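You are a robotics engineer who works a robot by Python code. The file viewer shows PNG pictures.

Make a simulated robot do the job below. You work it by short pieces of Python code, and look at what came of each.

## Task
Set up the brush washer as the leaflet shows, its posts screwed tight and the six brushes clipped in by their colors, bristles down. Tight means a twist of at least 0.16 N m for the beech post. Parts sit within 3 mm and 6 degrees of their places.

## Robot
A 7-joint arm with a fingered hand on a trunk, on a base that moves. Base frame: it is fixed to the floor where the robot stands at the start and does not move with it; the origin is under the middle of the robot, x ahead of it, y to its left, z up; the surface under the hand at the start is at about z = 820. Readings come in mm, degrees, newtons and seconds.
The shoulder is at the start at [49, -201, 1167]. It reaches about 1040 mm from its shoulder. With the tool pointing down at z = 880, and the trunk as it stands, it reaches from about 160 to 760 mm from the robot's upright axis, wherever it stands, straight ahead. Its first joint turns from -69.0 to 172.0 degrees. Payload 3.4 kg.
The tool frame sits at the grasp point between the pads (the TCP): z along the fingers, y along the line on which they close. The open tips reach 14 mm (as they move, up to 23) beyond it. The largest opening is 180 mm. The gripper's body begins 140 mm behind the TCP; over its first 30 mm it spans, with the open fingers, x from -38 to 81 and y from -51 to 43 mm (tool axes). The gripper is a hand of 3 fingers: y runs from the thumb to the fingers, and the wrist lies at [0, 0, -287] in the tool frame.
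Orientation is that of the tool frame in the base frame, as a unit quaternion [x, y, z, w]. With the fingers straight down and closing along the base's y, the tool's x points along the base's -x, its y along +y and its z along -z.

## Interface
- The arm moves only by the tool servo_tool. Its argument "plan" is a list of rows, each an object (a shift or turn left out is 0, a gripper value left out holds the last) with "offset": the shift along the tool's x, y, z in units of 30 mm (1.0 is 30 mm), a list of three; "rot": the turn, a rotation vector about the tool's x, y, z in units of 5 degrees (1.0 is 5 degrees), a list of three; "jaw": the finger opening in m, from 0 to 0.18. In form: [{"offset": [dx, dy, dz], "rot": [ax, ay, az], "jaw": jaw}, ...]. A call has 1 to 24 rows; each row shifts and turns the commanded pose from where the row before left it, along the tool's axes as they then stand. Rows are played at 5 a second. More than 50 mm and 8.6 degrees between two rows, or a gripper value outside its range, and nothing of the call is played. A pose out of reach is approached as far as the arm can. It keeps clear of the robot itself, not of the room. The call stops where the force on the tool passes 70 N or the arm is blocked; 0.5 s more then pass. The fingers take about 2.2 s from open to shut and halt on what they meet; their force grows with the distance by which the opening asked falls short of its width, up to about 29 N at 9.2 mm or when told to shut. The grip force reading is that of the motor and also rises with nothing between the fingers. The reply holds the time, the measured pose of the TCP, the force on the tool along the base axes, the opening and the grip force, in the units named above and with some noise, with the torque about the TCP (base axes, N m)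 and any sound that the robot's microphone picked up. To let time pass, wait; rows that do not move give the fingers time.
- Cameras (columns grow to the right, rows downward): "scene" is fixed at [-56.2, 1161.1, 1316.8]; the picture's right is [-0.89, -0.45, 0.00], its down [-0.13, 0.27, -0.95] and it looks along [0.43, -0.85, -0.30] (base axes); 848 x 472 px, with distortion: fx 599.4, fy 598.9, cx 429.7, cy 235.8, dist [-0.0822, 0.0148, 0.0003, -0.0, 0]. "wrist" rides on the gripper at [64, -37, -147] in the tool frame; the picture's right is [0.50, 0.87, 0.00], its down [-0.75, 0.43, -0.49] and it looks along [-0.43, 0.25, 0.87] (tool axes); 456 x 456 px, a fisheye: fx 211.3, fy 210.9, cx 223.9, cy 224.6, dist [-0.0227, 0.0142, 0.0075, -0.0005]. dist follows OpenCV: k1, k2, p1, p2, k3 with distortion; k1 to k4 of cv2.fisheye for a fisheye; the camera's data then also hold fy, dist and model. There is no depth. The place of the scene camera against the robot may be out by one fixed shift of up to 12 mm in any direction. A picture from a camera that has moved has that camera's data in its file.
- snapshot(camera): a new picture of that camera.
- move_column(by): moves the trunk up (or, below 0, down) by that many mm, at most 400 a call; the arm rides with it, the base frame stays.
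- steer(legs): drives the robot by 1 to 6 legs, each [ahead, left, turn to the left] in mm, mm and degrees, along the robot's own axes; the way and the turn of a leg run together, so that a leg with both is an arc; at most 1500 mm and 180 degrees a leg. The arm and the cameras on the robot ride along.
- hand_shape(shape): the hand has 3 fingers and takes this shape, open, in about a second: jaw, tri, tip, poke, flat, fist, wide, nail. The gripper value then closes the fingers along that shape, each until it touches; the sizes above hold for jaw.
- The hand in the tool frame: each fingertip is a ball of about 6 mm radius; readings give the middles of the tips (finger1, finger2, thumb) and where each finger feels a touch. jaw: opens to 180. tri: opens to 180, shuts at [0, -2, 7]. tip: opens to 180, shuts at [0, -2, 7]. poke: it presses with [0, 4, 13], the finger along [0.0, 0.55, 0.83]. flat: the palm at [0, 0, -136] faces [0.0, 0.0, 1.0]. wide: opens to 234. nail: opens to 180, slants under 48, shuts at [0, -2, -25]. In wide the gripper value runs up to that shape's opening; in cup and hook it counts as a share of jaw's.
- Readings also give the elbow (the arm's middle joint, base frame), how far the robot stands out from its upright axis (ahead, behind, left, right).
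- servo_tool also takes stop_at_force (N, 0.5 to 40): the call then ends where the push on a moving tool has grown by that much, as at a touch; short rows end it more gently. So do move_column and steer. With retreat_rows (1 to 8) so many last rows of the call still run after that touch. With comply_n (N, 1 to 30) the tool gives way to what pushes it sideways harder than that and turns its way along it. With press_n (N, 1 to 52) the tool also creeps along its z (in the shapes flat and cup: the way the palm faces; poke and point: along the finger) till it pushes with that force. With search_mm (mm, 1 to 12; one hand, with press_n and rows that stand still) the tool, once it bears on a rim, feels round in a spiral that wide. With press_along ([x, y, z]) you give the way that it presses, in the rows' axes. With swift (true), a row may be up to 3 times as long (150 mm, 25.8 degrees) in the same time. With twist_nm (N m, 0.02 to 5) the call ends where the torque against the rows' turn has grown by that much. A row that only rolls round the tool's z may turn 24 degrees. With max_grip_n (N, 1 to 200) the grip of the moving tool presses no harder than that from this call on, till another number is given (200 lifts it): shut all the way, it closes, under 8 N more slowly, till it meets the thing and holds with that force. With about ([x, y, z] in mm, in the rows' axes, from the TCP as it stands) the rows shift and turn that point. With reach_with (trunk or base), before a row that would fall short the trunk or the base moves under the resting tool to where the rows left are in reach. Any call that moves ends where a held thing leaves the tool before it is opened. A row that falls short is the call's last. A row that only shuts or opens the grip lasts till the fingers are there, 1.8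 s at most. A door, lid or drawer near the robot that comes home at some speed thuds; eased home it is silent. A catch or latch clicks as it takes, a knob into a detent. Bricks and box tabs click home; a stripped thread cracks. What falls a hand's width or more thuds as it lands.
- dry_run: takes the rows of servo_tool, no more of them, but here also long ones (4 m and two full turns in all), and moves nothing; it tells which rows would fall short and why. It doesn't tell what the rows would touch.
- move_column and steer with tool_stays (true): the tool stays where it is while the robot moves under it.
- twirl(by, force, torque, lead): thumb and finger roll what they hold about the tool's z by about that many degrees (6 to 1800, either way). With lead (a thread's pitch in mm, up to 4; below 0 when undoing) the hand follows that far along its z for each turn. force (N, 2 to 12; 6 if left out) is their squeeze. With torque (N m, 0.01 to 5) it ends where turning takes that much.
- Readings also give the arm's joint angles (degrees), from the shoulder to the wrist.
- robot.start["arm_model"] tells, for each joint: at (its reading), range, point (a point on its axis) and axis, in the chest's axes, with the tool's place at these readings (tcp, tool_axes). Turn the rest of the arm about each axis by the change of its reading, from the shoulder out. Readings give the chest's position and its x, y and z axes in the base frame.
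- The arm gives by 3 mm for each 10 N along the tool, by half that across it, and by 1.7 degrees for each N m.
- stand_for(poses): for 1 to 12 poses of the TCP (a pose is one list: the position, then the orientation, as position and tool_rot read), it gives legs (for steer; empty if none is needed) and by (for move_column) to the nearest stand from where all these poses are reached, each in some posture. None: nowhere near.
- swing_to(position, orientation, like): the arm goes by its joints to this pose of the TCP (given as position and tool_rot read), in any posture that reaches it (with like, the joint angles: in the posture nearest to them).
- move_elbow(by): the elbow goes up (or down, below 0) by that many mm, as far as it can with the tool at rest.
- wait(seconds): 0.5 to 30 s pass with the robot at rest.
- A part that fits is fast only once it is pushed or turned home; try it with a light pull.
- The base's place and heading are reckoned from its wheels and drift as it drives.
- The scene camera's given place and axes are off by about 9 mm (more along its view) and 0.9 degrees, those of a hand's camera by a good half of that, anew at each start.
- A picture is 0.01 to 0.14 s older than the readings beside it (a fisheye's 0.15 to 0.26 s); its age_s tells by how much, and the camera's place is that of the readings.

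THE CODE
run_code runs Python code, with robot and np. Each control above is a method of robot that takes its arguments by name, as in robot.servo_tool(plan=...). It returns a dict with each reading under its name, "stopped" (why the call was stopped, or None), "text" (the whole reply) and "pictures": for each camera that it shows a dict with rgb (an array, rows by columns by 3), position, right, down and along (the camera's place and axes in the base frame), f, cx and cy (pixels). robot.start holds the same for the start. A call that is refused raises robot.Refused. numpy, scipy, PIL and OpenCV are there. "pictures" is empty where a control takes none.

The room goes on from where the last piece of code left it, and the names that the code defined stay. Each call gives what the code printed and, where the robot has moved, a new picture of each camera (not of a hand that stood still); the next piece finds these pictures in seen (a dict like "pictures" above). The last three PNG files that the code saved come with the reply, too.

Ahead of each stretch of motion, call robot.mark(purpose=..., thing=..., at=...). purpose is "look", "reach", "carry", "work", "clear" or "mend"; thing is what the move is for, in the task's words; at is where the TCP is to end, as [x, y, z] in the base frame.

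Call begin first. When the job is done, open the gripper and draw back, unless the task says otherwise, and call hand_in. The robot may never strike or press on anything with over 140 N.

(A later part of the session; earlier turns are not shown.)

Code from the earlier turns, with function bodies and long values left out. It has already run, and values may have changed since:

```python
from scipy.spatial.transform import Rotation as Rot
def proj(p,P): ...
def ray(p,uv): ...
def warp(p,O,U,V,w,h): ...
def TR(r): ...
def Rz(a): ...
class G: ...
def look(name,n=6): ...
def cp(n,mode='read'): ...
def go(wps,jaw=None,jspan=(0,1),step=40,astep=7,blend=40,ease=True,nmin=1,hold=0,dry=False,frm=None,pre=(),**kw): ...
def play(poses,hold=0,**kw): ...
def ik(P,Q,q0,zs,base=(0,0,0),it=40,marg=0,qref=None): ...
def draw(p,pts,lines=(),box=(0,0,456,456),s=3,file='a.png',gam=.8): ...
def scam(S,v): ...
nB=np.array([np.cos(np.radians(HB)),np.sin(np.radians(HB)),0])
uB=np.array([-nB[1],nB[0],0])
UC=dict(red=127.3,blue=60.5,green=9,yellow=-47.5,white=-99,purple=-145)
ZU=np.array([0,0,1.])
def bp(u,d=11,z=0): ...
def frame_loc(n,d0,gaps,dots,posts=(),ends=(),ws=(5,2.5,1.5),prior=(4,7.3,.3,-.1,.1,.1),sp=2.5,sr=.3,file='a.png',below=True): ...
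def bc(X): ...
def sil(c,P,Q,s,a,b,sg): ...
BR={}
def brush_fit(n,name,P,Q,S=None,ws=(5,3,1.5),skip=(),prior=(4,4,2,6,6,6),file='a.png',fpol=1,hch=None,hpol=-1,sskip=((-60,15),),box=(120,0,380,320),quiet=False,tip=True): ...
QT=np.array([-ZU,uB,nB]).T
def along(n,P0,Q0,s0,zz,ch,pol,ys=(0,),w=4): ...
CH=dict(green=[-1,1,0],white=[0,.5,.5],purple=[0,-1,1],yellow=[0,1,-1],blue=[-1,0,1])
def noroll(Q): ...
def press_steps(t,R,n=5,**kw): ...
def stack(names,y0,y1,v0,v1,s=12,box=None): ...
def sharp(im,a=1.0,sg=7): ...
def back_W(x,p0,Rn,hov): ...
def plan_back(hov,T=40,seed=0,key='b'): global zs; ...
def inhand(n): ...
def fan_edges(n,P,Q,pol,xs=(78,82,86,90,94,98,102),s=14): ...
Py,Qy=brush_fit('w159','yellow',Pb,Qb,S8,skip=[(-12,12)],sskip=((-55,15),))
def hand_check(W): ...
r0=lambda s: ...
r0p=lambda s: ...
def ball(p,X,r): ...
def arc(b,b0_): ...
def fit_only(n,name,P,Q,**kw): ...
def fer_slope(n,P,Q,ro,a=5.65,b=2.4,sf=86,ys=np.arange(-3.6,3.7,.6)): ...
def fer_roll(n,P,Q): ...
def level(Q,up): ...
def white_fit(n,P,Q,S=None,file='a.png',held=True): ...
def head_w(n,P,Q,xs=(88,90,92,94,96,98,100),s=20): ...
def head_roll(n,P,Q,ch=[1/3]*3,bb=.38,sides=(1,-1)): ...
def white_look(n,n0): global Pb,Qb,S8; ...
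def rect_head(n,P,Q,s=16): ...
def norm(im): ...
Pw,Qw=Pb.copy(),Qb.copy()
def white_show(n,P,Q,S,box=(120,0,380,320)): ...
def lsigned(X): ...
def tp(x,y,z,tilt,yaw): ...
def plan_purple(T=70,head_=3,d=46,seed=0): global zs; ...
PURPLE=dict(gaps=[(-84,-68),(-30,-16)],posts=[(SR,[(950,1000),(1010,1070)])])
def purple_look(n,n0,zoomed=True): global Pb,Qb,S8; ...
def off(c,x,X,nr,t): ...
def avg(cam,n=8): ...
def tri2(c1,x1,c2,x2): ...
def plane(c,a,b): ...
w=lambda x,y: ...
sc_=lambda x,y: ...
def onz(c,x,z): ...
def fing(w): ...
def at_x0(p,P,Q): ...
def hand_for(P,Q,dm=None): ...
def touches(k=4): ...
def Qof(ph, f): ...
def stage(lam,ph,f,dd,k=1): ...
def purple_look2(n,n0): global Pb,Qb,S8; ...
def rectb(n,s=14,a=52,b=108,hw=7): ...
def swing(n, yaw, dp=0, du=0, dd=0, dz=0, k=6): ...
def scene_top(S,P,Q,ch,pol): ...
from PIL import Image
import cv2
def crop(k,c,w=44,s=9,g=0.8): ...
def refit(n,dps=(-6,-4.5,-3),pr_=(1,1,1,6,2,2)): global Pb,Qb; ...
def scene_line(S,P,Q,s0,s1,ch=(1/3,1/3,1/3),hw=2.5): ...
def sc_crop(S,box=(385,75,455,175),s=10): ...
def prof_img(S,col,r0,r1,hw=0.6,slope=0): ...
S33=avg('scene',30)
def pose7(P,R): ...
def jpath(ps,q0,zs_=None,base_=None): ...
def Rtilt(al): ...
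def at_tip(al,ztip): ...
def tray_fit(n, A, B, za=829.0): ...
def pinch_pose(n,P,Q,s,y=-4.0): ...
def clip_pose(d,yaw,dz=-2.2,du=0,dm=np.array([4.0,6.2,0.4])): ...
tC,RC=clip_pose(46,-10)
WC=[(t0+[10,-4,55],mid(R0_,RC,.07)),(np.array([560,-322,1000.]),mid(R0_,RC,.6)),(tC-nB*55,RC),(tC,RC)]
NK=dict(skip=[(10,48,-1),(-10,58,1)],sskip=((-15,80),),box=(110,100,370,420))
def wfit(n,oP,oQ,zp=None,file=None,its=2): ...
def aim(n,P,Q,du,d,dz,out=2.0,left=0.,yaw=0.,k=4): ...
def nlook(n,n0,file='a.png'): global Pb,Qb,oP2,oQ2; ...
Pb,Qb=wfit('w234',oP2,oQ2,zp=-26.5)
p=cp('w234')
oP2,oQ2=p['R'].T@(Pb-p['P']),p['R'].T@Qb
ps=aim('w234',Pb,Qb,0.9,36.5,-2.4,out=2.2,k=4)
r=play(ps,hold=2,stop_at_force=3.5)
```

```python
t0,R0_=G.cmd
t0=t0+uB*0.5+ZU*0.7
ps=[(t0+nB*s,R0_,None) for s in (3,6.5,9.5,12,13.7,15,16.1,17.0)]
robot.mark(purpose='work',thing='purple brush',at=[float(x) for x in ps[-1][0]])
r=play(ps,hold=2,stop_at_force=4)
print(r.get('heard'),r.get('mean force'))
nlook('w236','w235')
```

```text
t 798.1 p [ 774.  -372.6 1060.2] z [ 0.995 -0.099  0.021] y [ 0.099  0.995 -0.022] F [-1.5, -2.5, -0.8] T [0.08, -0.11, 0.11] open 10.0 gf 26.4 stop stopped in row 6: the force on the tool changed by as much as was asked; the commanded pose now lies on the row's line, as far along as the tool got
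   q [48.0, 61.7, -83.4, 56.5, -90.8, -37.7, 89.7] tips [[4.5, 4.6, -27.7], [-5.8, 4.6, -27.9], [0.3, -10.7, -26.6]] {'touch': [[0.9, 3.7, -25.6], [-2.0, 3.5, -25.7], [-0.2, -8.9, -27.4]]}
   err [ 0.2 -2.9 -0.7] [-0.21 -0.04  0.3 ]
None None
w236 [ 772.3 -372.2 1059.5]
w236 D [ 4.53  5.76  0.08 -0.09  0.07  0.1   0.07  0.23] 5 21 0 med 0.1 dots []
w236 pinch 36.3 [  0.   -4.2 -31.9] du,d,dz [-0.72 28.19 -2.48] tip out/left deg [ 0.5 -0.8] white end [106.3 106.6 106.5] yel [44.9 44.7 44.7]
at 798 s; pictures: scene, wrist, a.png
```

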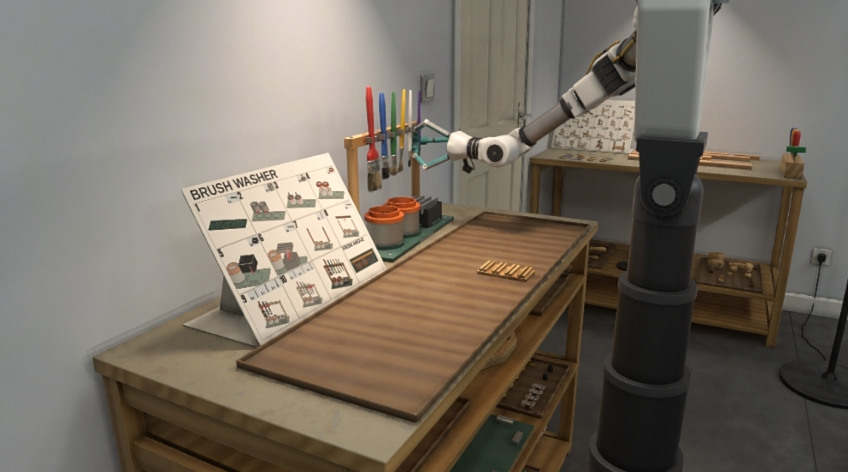

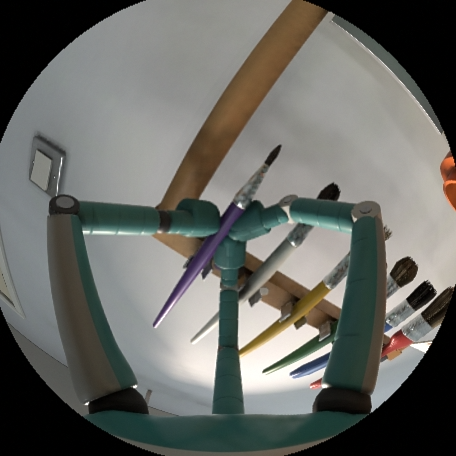

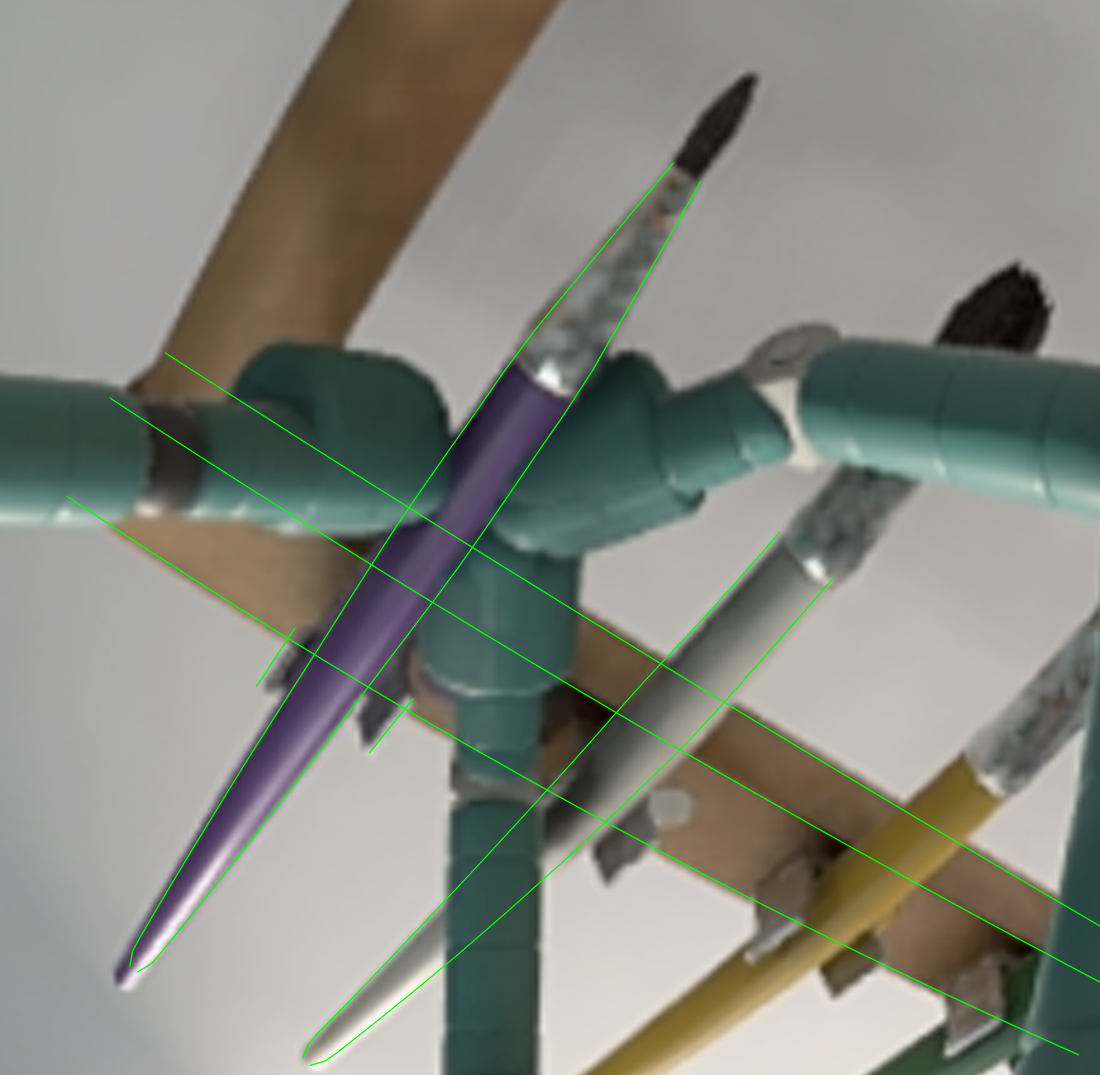

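```python
S34=avg('scene',24)
c=scam(S34,G.sv);p=cp('w236')
box=(395,108,445,168);s=16
im=np.array(sc_crop(S34,box,s));im=(np.clip(im/200.,0,1)**.75*255).astype(np.uint8)
def sp_(X): x=proj(c,np.array([X]))[0];return (int((x[0]-box[0]+.5)*s),int((x[1]-box[1]+.5)*s))
for u in (UC['white']-11,UC['white']+11,UC['purple']+10.2):
    cv2.line(im,sp_(bp(u,30,-7)),sp_(bp(u,30,7)),(0,255,0),1)
# ray of the knuckle in the wrist picture
for px,col in (((229,285.5),(255,0,0)),((229.5,268),(255,255,0))):
    r_=ray(p,np.array(px,float))
    for dist in (150,160,170,180,190):
        X=p['position']+r_*dist;cv2.circle(im,sp_(X),3,col,-1)
        print(px,dist,np.round(bc(X)-np.array([UC['purple'],0,0]),1),(p['R'].T@(X-p['P'])).round(1),sp_(X))
Image.fromarray(im).save('c.png')
ims=[]
for n in ('w187','w193','w195','w236'):
    q=cp(n);L=[[bp(u,30,z) for z in(-7,7)] for u in (UC['white']-11,UC['white']+11,UC['purple']+10.2,UC['purple']-10.2)]
    draw(q,[],L,box=(170,230,280,320),s=7,file='t.png');ims.append(np.array(Image.open('t.png')))
Image.fromarray(np.vstack([np.hstack(ims[:2]),np.hstack(ims[2:])])).save('b.png')
```

```text
(229, 285.5) 150 [ 24.6  41.3 -10.9] [-29.3  20.  -43. ] (392, 402)
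(229, 285.5) 160 [27.3 33.9 -4.7] [-35.4  23.8 -36.1] (348, 367)
(229, 285.5) 170 [30.1 26.6  1.5] [-41.6  27.6 -29.2] (304, 331)
(229, 285.5) 180 [32.8 19.2  7.7] [-47.7  31.4 -22.3] (259, 295)
(229, 285.5) 190 [35.6 11.9 13.9] [-53.9  35.2 -15.4] (215, 259)
(229.5, 268) 150 [ 18.8  33.3 -18.6] [-21.3  15.8 -34.3] (364, 439)
(229.5, 268) 160 [ 21.1  25.4 -12.9] [-26.9  19.3 -26.8] (318, 406)
(229.5, 268) 170 [23.5 17.6 -7.2] [-32.5  22.9 -19.4] (273, 373)
(229.5, 268) 180 [25.8  9.7 -1.5] [-38.2  26.4 -11.9] (226, 340)
(229.5, 268) 190 [28.2  1.8  4.2] [-43.8  29.9  -4.4] (180, 307)
at 798 s; pictures: c.png, t.png, b.png
```

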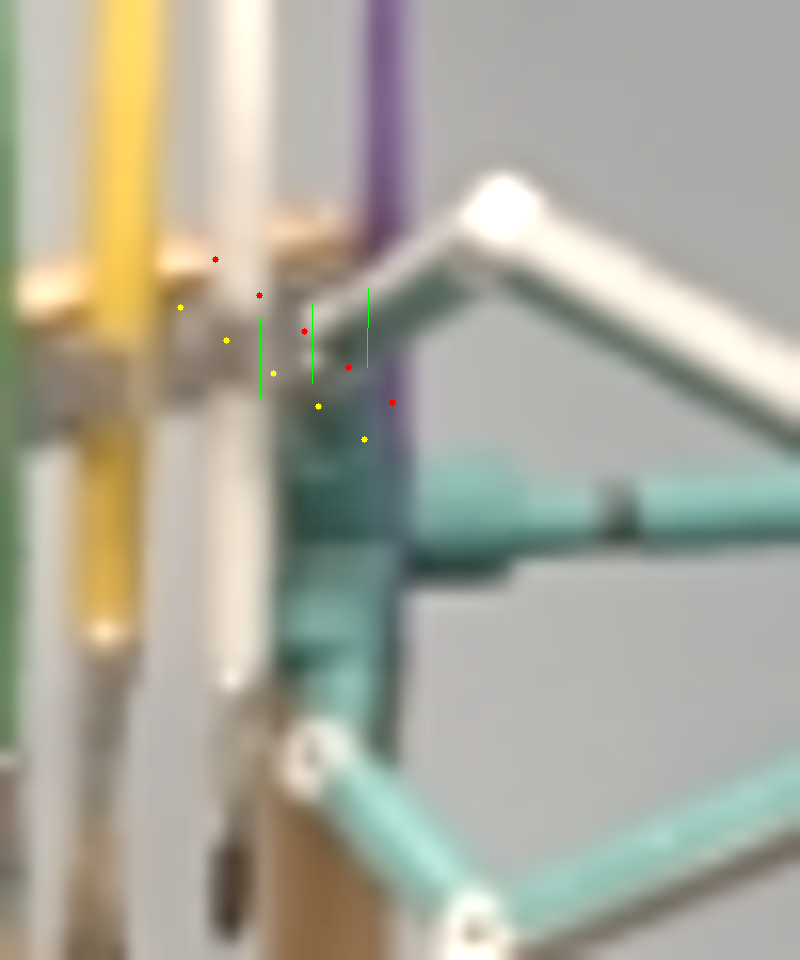

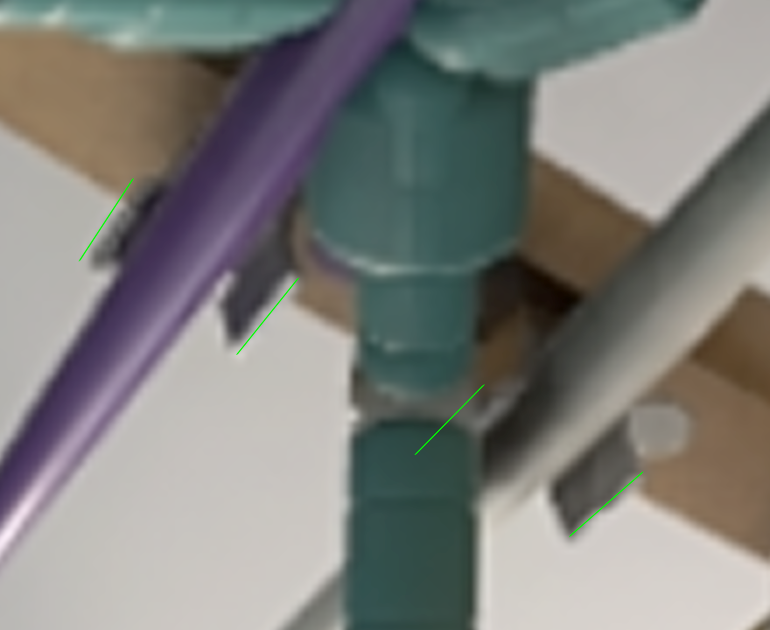

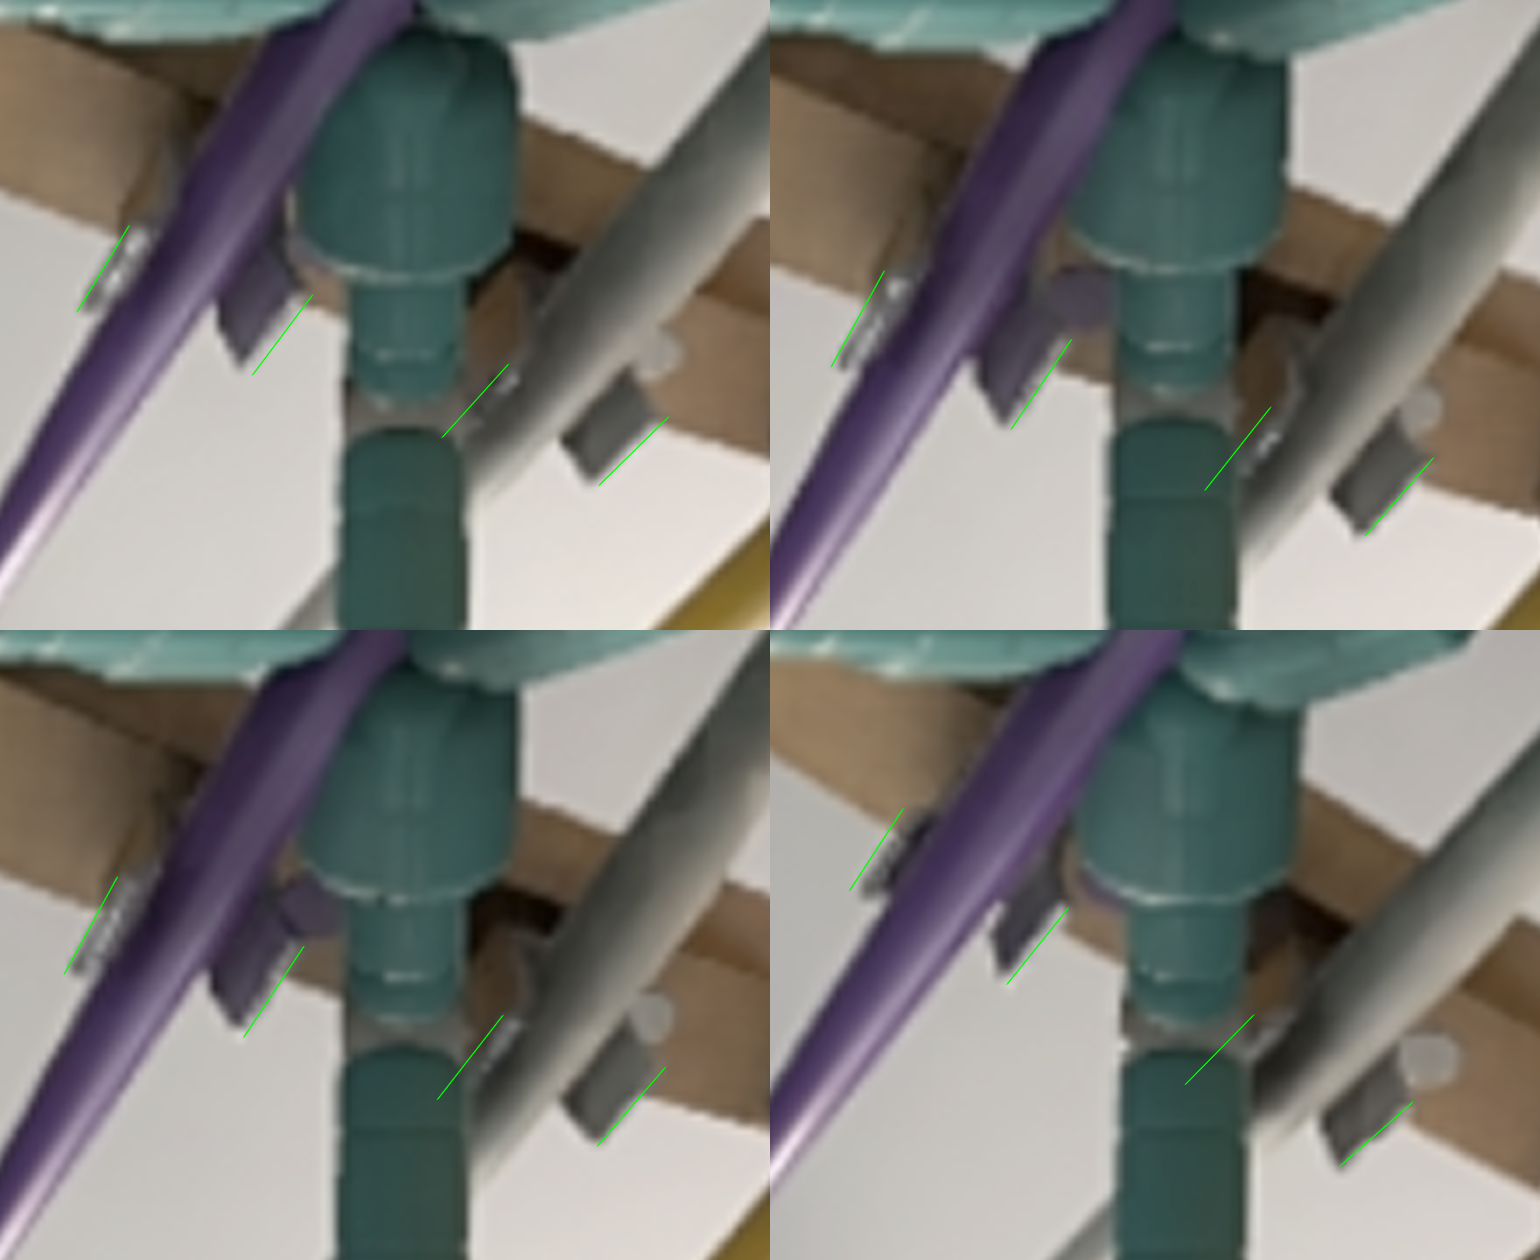

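```python
t0,R0_=G.cmd
robot.mark(purpose='mend',thing='purple brush',at=[float(x) for x in t0-nB*45])
r=play([(t0-nB*s-uB*u,R0_,None) for s,u in ((3,1),(10,1.5),(22,1.5),(36,1.5),(45,1.5))],hold=1)
print(r.get('heard'))
nlook('w237','w235')
seenb=[]
for k,q in G.pics.items():
    b=tuple(np.round(q['base'],0)) if 'base' in q else None
    if b and (not seenb or np.abs(np.array(b)-np.array(seenb[-1][1])).max()>5): seenb.append((k,b))
print(seenb);print(r['text'])
```

```text
t 799.7 p [ 728.3 -376.3 1062.3] z [ 0.994 -0.104  0.021] y [ 0.105  0.994 -0.022] F [0.7, -0.1, 0.6] T [0.0, -0.04, -0.02] open 9.5 gf 26.5 stop None
   q [43.5, 67.5, -82.5, 65.0, -87.4, -41.0, 86.0] tips [[3.7, 5.9, -28.6], [-4.6, 5.7, -28.5], [0.3, -10.7, -26.6]] {'touch': [[0.8, 3.5, -24.9], [-2.5, 3.6, -25.3], [0.4, -7.9, -26.5]]}
   err [-0.7 -1.8  1.4] [-0.21 -0.04 -0.02]
None
w237 [ 729.9 -375.7 1060.2]
w237 D [ 4.38  7.27 -0.29 -0.08  0.12  0.07 -0.04  0.11] 6 22 0 med 0.11 dots []
w237 pinch 36.3 [  0.   -3.8 -32. ] du,d,dz [ 0.18 71.52 -1.42] tip out/left deg [1.8 0.3] white end [106.1 106.2 106.3] yel [44.8 44.5 44.6]
[('w0', (np.float64(-2.0), np.float64(0.0), np.float64(-0.0))), ('w41', (np.float64(25.0), np.float64(-100.0), np.float64(0.0))), ('w82', (np.float64(24.0), np.float64(187.0), np.float64(-0.0)))]
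time_s: 799.7
position: [728.3, -376.3, 1062.3]
tool_rot: [0.029, 0.699, -0.045, 0.713]
force: [0.7, -0.1, 0.6]
wrist_torque: [0.0, -0.04, -0.02]
opening: 9.5
gripper_force: 26.5
shape: nail
fingertips: [[3.7, 5.9, -28.6], [-4.6, 5.7, -28.5], [0.3, -10.7, -26.6]]
touch: [[0.8, 3.5, -24.9], [-2.5, 3.6, -25.3], [0.4, -7.9, -26.5]]
joint angles: [43.5, 67.5, -82.5, 65.0, -87.4, -41.0, 86.0]
elbow: [164.1, -357.4, 1285.1]
joints allow a turn about the tool's z of: [80.0, -260.0]
trunk travel left (down, up): [-515.0, 27.0]
robot x, y, heading: [22.5, 188.3, -0.2]
stands out: [691.0, 277.0, 270.0, 646.0]
chest position: [23.6, 178.4, 1409.5]
chest axes: [[1.0, -0.0025, -0.0026], [0.0026, 1.0, 0.0063], [0.0026, -0.0064, 1.0]]
at 800 s; pictures: scene, wrist, a.png
```

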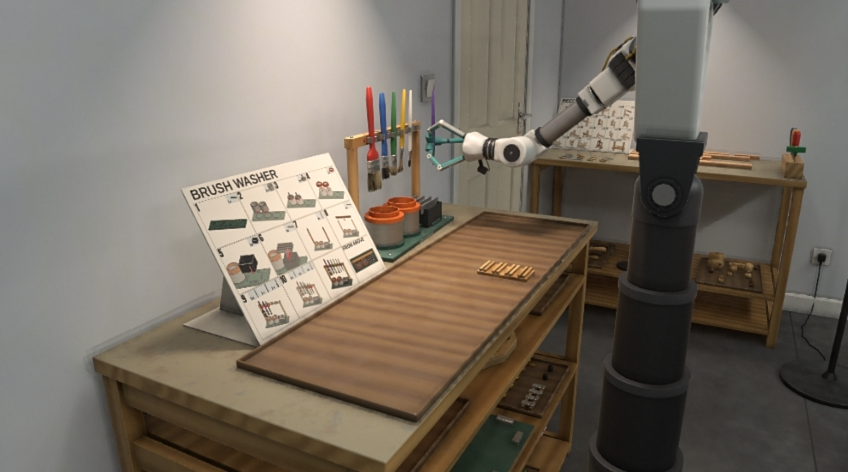

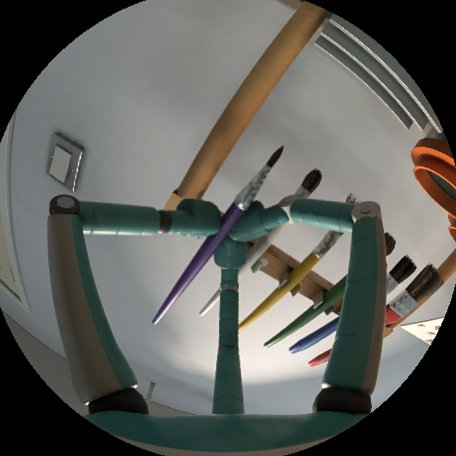

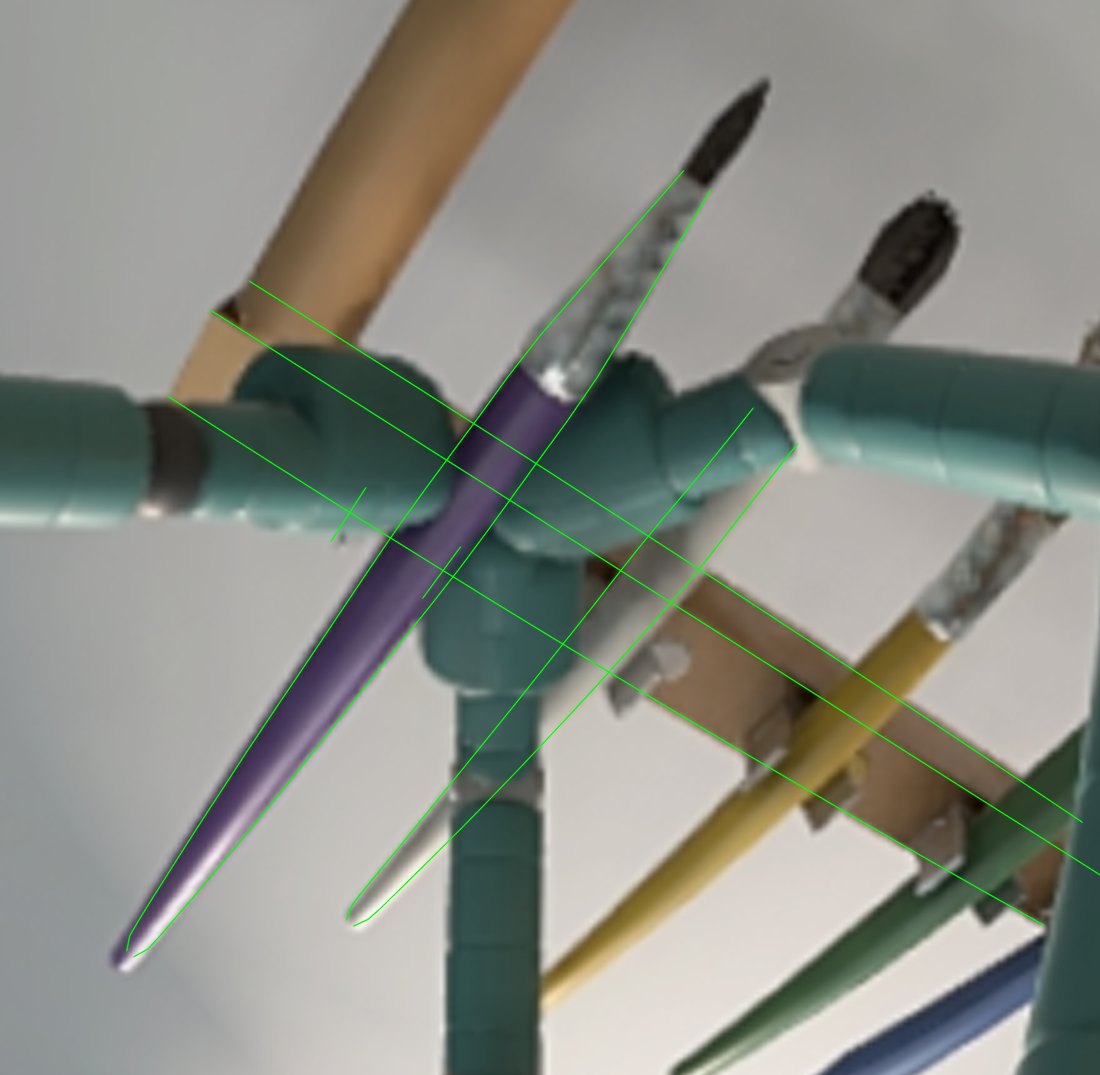

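```python
ims=[];s=8
for n in ('w223','w226','w227','w231','w233'):
    p=cp(n);im=warp(p,np.array([570,-250,826.]),np.array([1/s,0,0]),np.array([0,-1/s,0]),110*s,16*s).astype(float)
    im=(np.clip(im/170,0,1)**.8*255).astype(np.uint8).copy()
    for x in range(570,680,10): cv2.line(im,((x-570)*s,0),((x-570)*s,10),(0,255,255),1);cv2.putText(im,str(x),((x-570)*s+2,22),0,.4,(255,255,0),1)
    cv2.putText(im,n+str(p['position'].round()),(2,120),0,.5,(0,255,0),1);ims.append(im)
    im=warp(p,np.array([570,-340,826.]),np.array([1/s,0,0]),np.array([0,-1/s,0]),110*s,16*s).astype(float)
    ims[-1]=np.hstack([ims[-1],(np.clip(im/170,0,1)**.8*255).astype(np.uint8)])
Image.fromarray(np.vstack(ims)).save('c.png')
# reach of the yaw sweep for a jaw grip above the clip
oPj=np.array([39.,-3.8,6.6]);
def jaw_pose(yaw,d=22,pit=0,dz=-2.2,du=0,dm=np.array([4.0,6.2,0.4])):
    R_=Rz(yaw)@Rot.from_rotvec(uB*np.radians(pit)).as_matrix()@QT
    return bp(UC['purple']+du,d,dz+39)-R_@np.array([0,-3.8,6.6])-dm,R_
for by,z_ in ((-100,1406),(-100,1330),(-150,1406),(-150,1330),(-190,1330)):
    q=np.array([47,63,-84,70,-85,-39,86.]);rows=[]
    for yaw in range(-10,91,5):
        q,e=ik(*jaw_pose(yaw),q,z_,[22.5,by,-.2])
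        if yaw%20==0 or e>1: rows.append((yaw,q.round().tolist(),round(e,1)))
        if e>1: break
    print(by,z_);[print('   ',x) for x in rows]
```

```text
-100 1406
    (0, [46.0, 58.0, -81.0, 95.0, -57.0, -44.0, 39.0], np.float64(0.1))
    (20, [57.0, 64.0, -84.0, 84.0, -108.0, -26.0, 95.0], np.float64(0.1))
    (40, [75.0, 60.0, -103.0, 68.0, -145.0, -43.0, 139.0], np.float64(0.2))
    (60, [75.0, 44.0, -104.0, 34.0, -160.0, -77.0, 157.0], np.float64(0.1))
    (65, [72.0, 31.0, -100.0, 7.0, -164.0, -94.0, 163.0], np.float64(1.3))
-100 1330
    (0, [51.0, 62.0, -79.0, 104.0, -45.0, -43.0, 28.0], np.float64(0.1))
    (20, [57.0, 69.0, -75.0, 91.0, -108.0, -16.0, 95.0], np.float64(0.2))
    (40, [83.0, 65.0, -102.0, 78.0, -152.0, -36.0, 148.0], np.float64(0.2))
    (60, [84.0, 51.0, -103.0, 48.0, -164.0, -69.0, 162.0], np.float64(0.1))
    (70, [79.0, 31.0, -103.0, 7.0, -164.0, -99.0, 169.0], np.float64(1.4))
-150 1406
    (0, [46.0, 53.0, -82.0, 97.0, -53.0, -48.0, 32.0], np.float64(0.0))
    (20, [53.0, 61.0, -82.0, 87.0, -97.0, -25.0, 81.0], np.float64(0.2))
    (40, [75.0, 58.0, -103.0, 73.0, -140.0, -38.0, 133.0], np.float64(0.2))
    (60, [78.0, 45.0, -108.0, 45.0, -156.0, -68.0, 153.0], np.float64(0.1))
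    (70, [73.0, 27.0, -101.0, 7.0, -164.0, -95.0, 163.0], np.float64(2.8))
-150 1330
    (0, [51.0, 57.0, -81.0, 106.0, -41.0, -49.0, 22.0], np.float64(0.3))
    (20, [50.0, 64.0, -69.0, 94.0, -89.0, -15.0, 71.0], np.float64(0.2))
    (40, [83.0, 63.0, -102.0, 82.0, -146.0, -31.0, 142.0], np.float64(0.2))
    (60, [86.0, 51.0, -107.0, 56.0, -160.0, -62.0, 159.0], np.float64(0.0))
    (75, [80.0, 28.0, -104.0, 7.0, -164.0, -100.0, 169.0], np.float64(2.9))
-190 1330
    (0, [52.0, 52.0, -81.0, 107.0, -39.0, -53.0, 17.0], np.float64(0.2))
    (20, [49.0, 60.0, -71.0, 97.0, -72.0, -19.0, 52.0], np.float64(0.3))
    (40, [83.0, 61.0, -102.0, 84.0, -141.0, -27.0, 135.0], np.float64(0.3))
    (60, [88.0, 50.0, -110.0, 61.0, -157.0, -57.0, 156.0], np.float64(0.3))
    (80, [80.0, 24.0, -105.0, 7.0, -164.0, -101.0, 169.0], np.float64(9.2))
at 800 s; pictures: c.png
```

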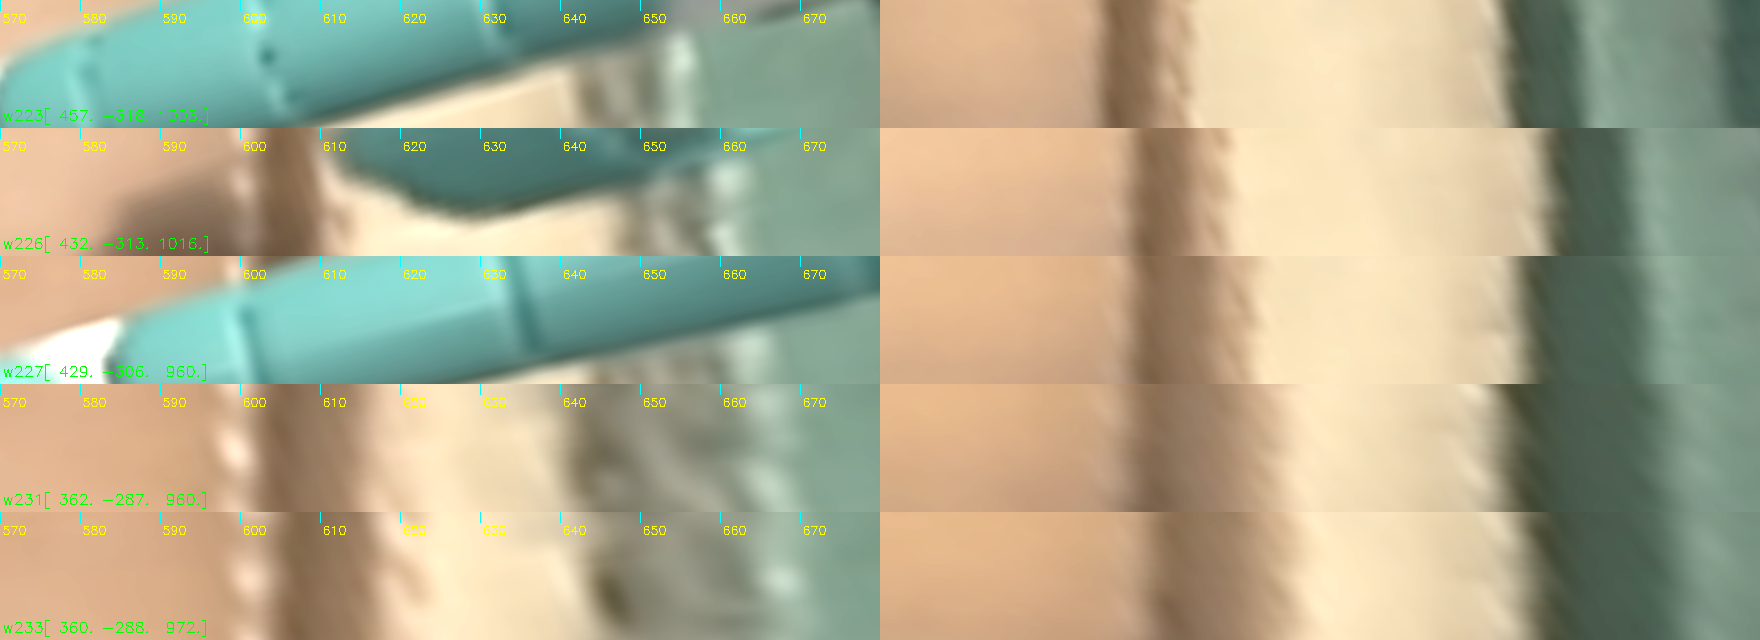

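```python
p=cp('w221');c=scam(S33,G.sv)
box=(398,88,450,140);s=16
im=np.array(sc_crop(S33,box,s));im=(np.clip(im/200.,0,1)**.75*255).astype(np.uint8)
def sp_(X): x=proj(c,np.array([X]))[0];return (int((x[0]-box[0]+.5)*s),int((x[1]-box[1]+.5)*s))
for px,col in (((265,200.5),(255,0,0)),((318.5,219),(255,255,0))):
    r_=ray(p,np.array(px,float))
    for dist in ((130,140,150,160,170) if px[0]<300 else (100,110,120,130,140)):
        X=p['position']+r_*dist;cv2.circle(im,sp_(X),3,col,-1)
        print(px,dist,(p['R'].T@(X-p['P'])).round(1),sp_(X))
ims=[]
for n in ('w212','w213'):
    q=cp(n);L=[[bp(u,30,z) for z in(-7,7)] for u in (UC['white']-11,UC['white']+11,UC['purple']+10.2,UC['purple']-10.2)]
    draw(q,[],L,box=(170,55,330,285),s=5,file='t.png');ims.append(np.array(Image.open('t.png')))
Image.fromarray(np.hstack(ims)).save('b.png')
Image.fromarray(im).save('c.png')
```

```text
(265, 200.5) 130 [ 32.    9.4 -29.2] (463, 574)
(265, 200.5) 140 [ 29.7  13.  -20.1] (413, 573)
(265, 200.5) 150 [ 27.3  16.5 -11.1] (362, 572)
(265, 200.5) 160 [24.9 20.1 -2.1] (312, 571)
(265, 200.5) 170 [22.5 23.7  7. ] (263, 571)
(318.5, 219) 100 [ 47.9  21.6 -67. ] (569, 633)
(318.5, 219) 110 [ 46.4  27.4 -59. ] (512, 638)
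(318.5, 219) 120 [ 44.8  33.3 -51.1] (455, 643)
(318.5, 219) 130 [ 43.3  39.1 -43.1] (398, 648)
(318.5, 219) 140 [ 41.8  45.  -35.2] (342, 653)
at 800 s; pictures: t.png, b.png, c.png
```

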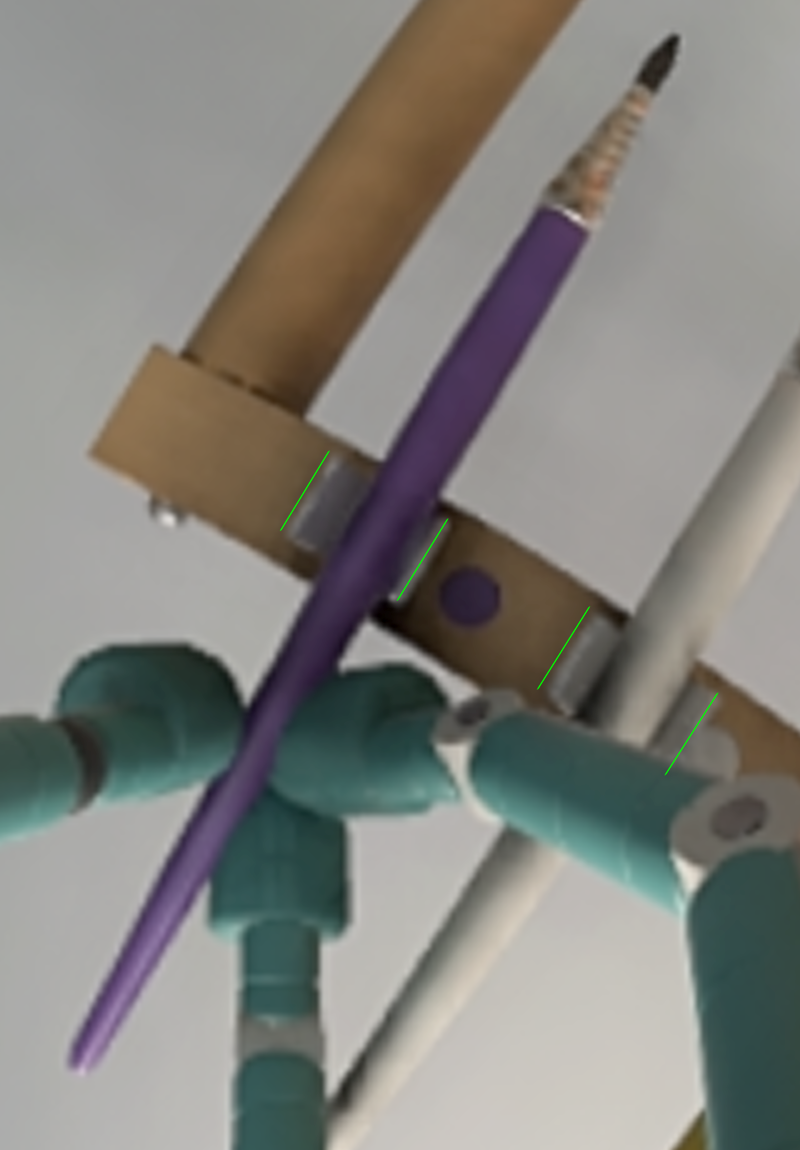

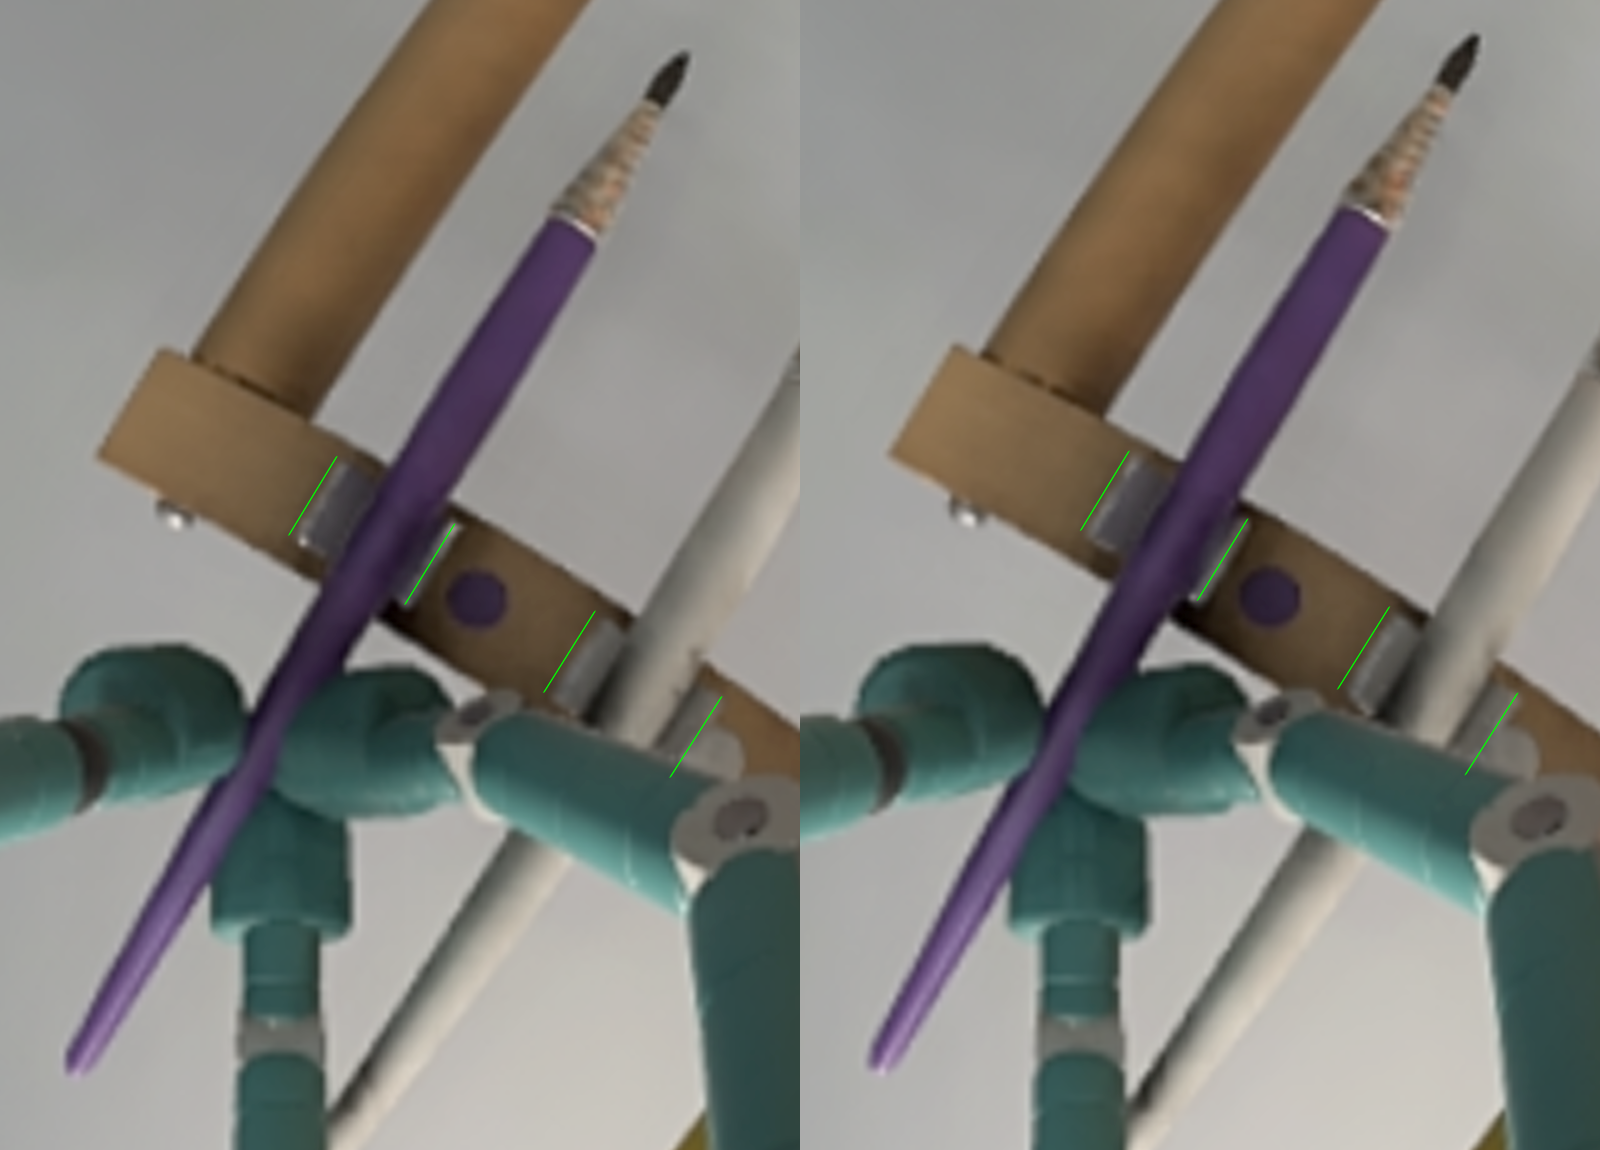

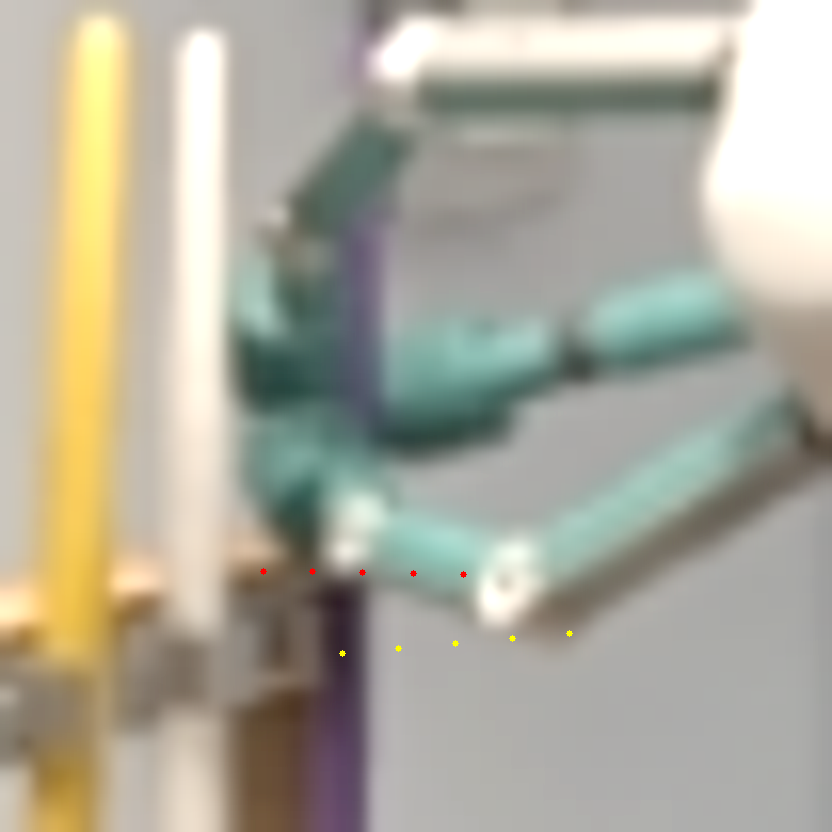

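```python
robot.mark(purpose='mend',thing='purple brush',at=[float(x) for x in G.cmd[0]])
r=robot.steer(legs=[[0,-290,0]],tool_stays=True);G.last=r;print(r['text'])
G.cmd=TR(r);base=list(r['robot x, y, heading']);zs=r['chest position'][2]
nlook('w238','w237')
```

```text
time_s: 805.8
position: [726.6, -373.8, 1063.1]
tool_rot: [0.03, 0.7, -0.045, 0.712]
force: [0.8, 0.4, 0.0]
wrist_torque: [0.01, -0.03, -0.02]
opening: 9.5
gripper_force: 26.3
shape: nail
fingertips: [[4.6, 5.0, -28.0], [-4.5, 5.4, -27.6], [0.3, -10.7, -26.6]]
touch: [[0.9, 4.1, -24.7], [-1.1, 3.1, -24.5], [-0.3, -7.8, -27.1]]
joint angles: [37.3, 49.8, -79.3, 89.2, -58.2, -57.8, 35.0]
elbow: [206.3, -574.7, 1193.6]
trunk travel left (down, up): [-515.0, 28.0]
robot x, y, heading: [19.9, -104.6, -0.2]
stands out: [691.0, 277.0, 265.0, 558.0]
chest position: [22.0, -105.1, 1409.0]
chest axes: [[1.0, -0.006, -0.0029], [0.0061, 1.0, 0.0048], [0.0029, -0.0048, 1.0]]
w238 [ 726.  -373.6 1060.5]
w238 D [ 4.67  5.83 -0.78 -0.18  0.17 -0.01  0.01  0.19] 6 22 0 med 0.11 dots []
w238 pinch 36.2 [  0.   -4.2 -32.5] du,d,dz [ 1.29 73.59 -1.44] tip out/left deg [ 2.6 -0. ] white end [106.3 106.5 106.5] yel [44.8 44.9 44.5]
at 806 s; pictures: scene, wrist, a.png
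```

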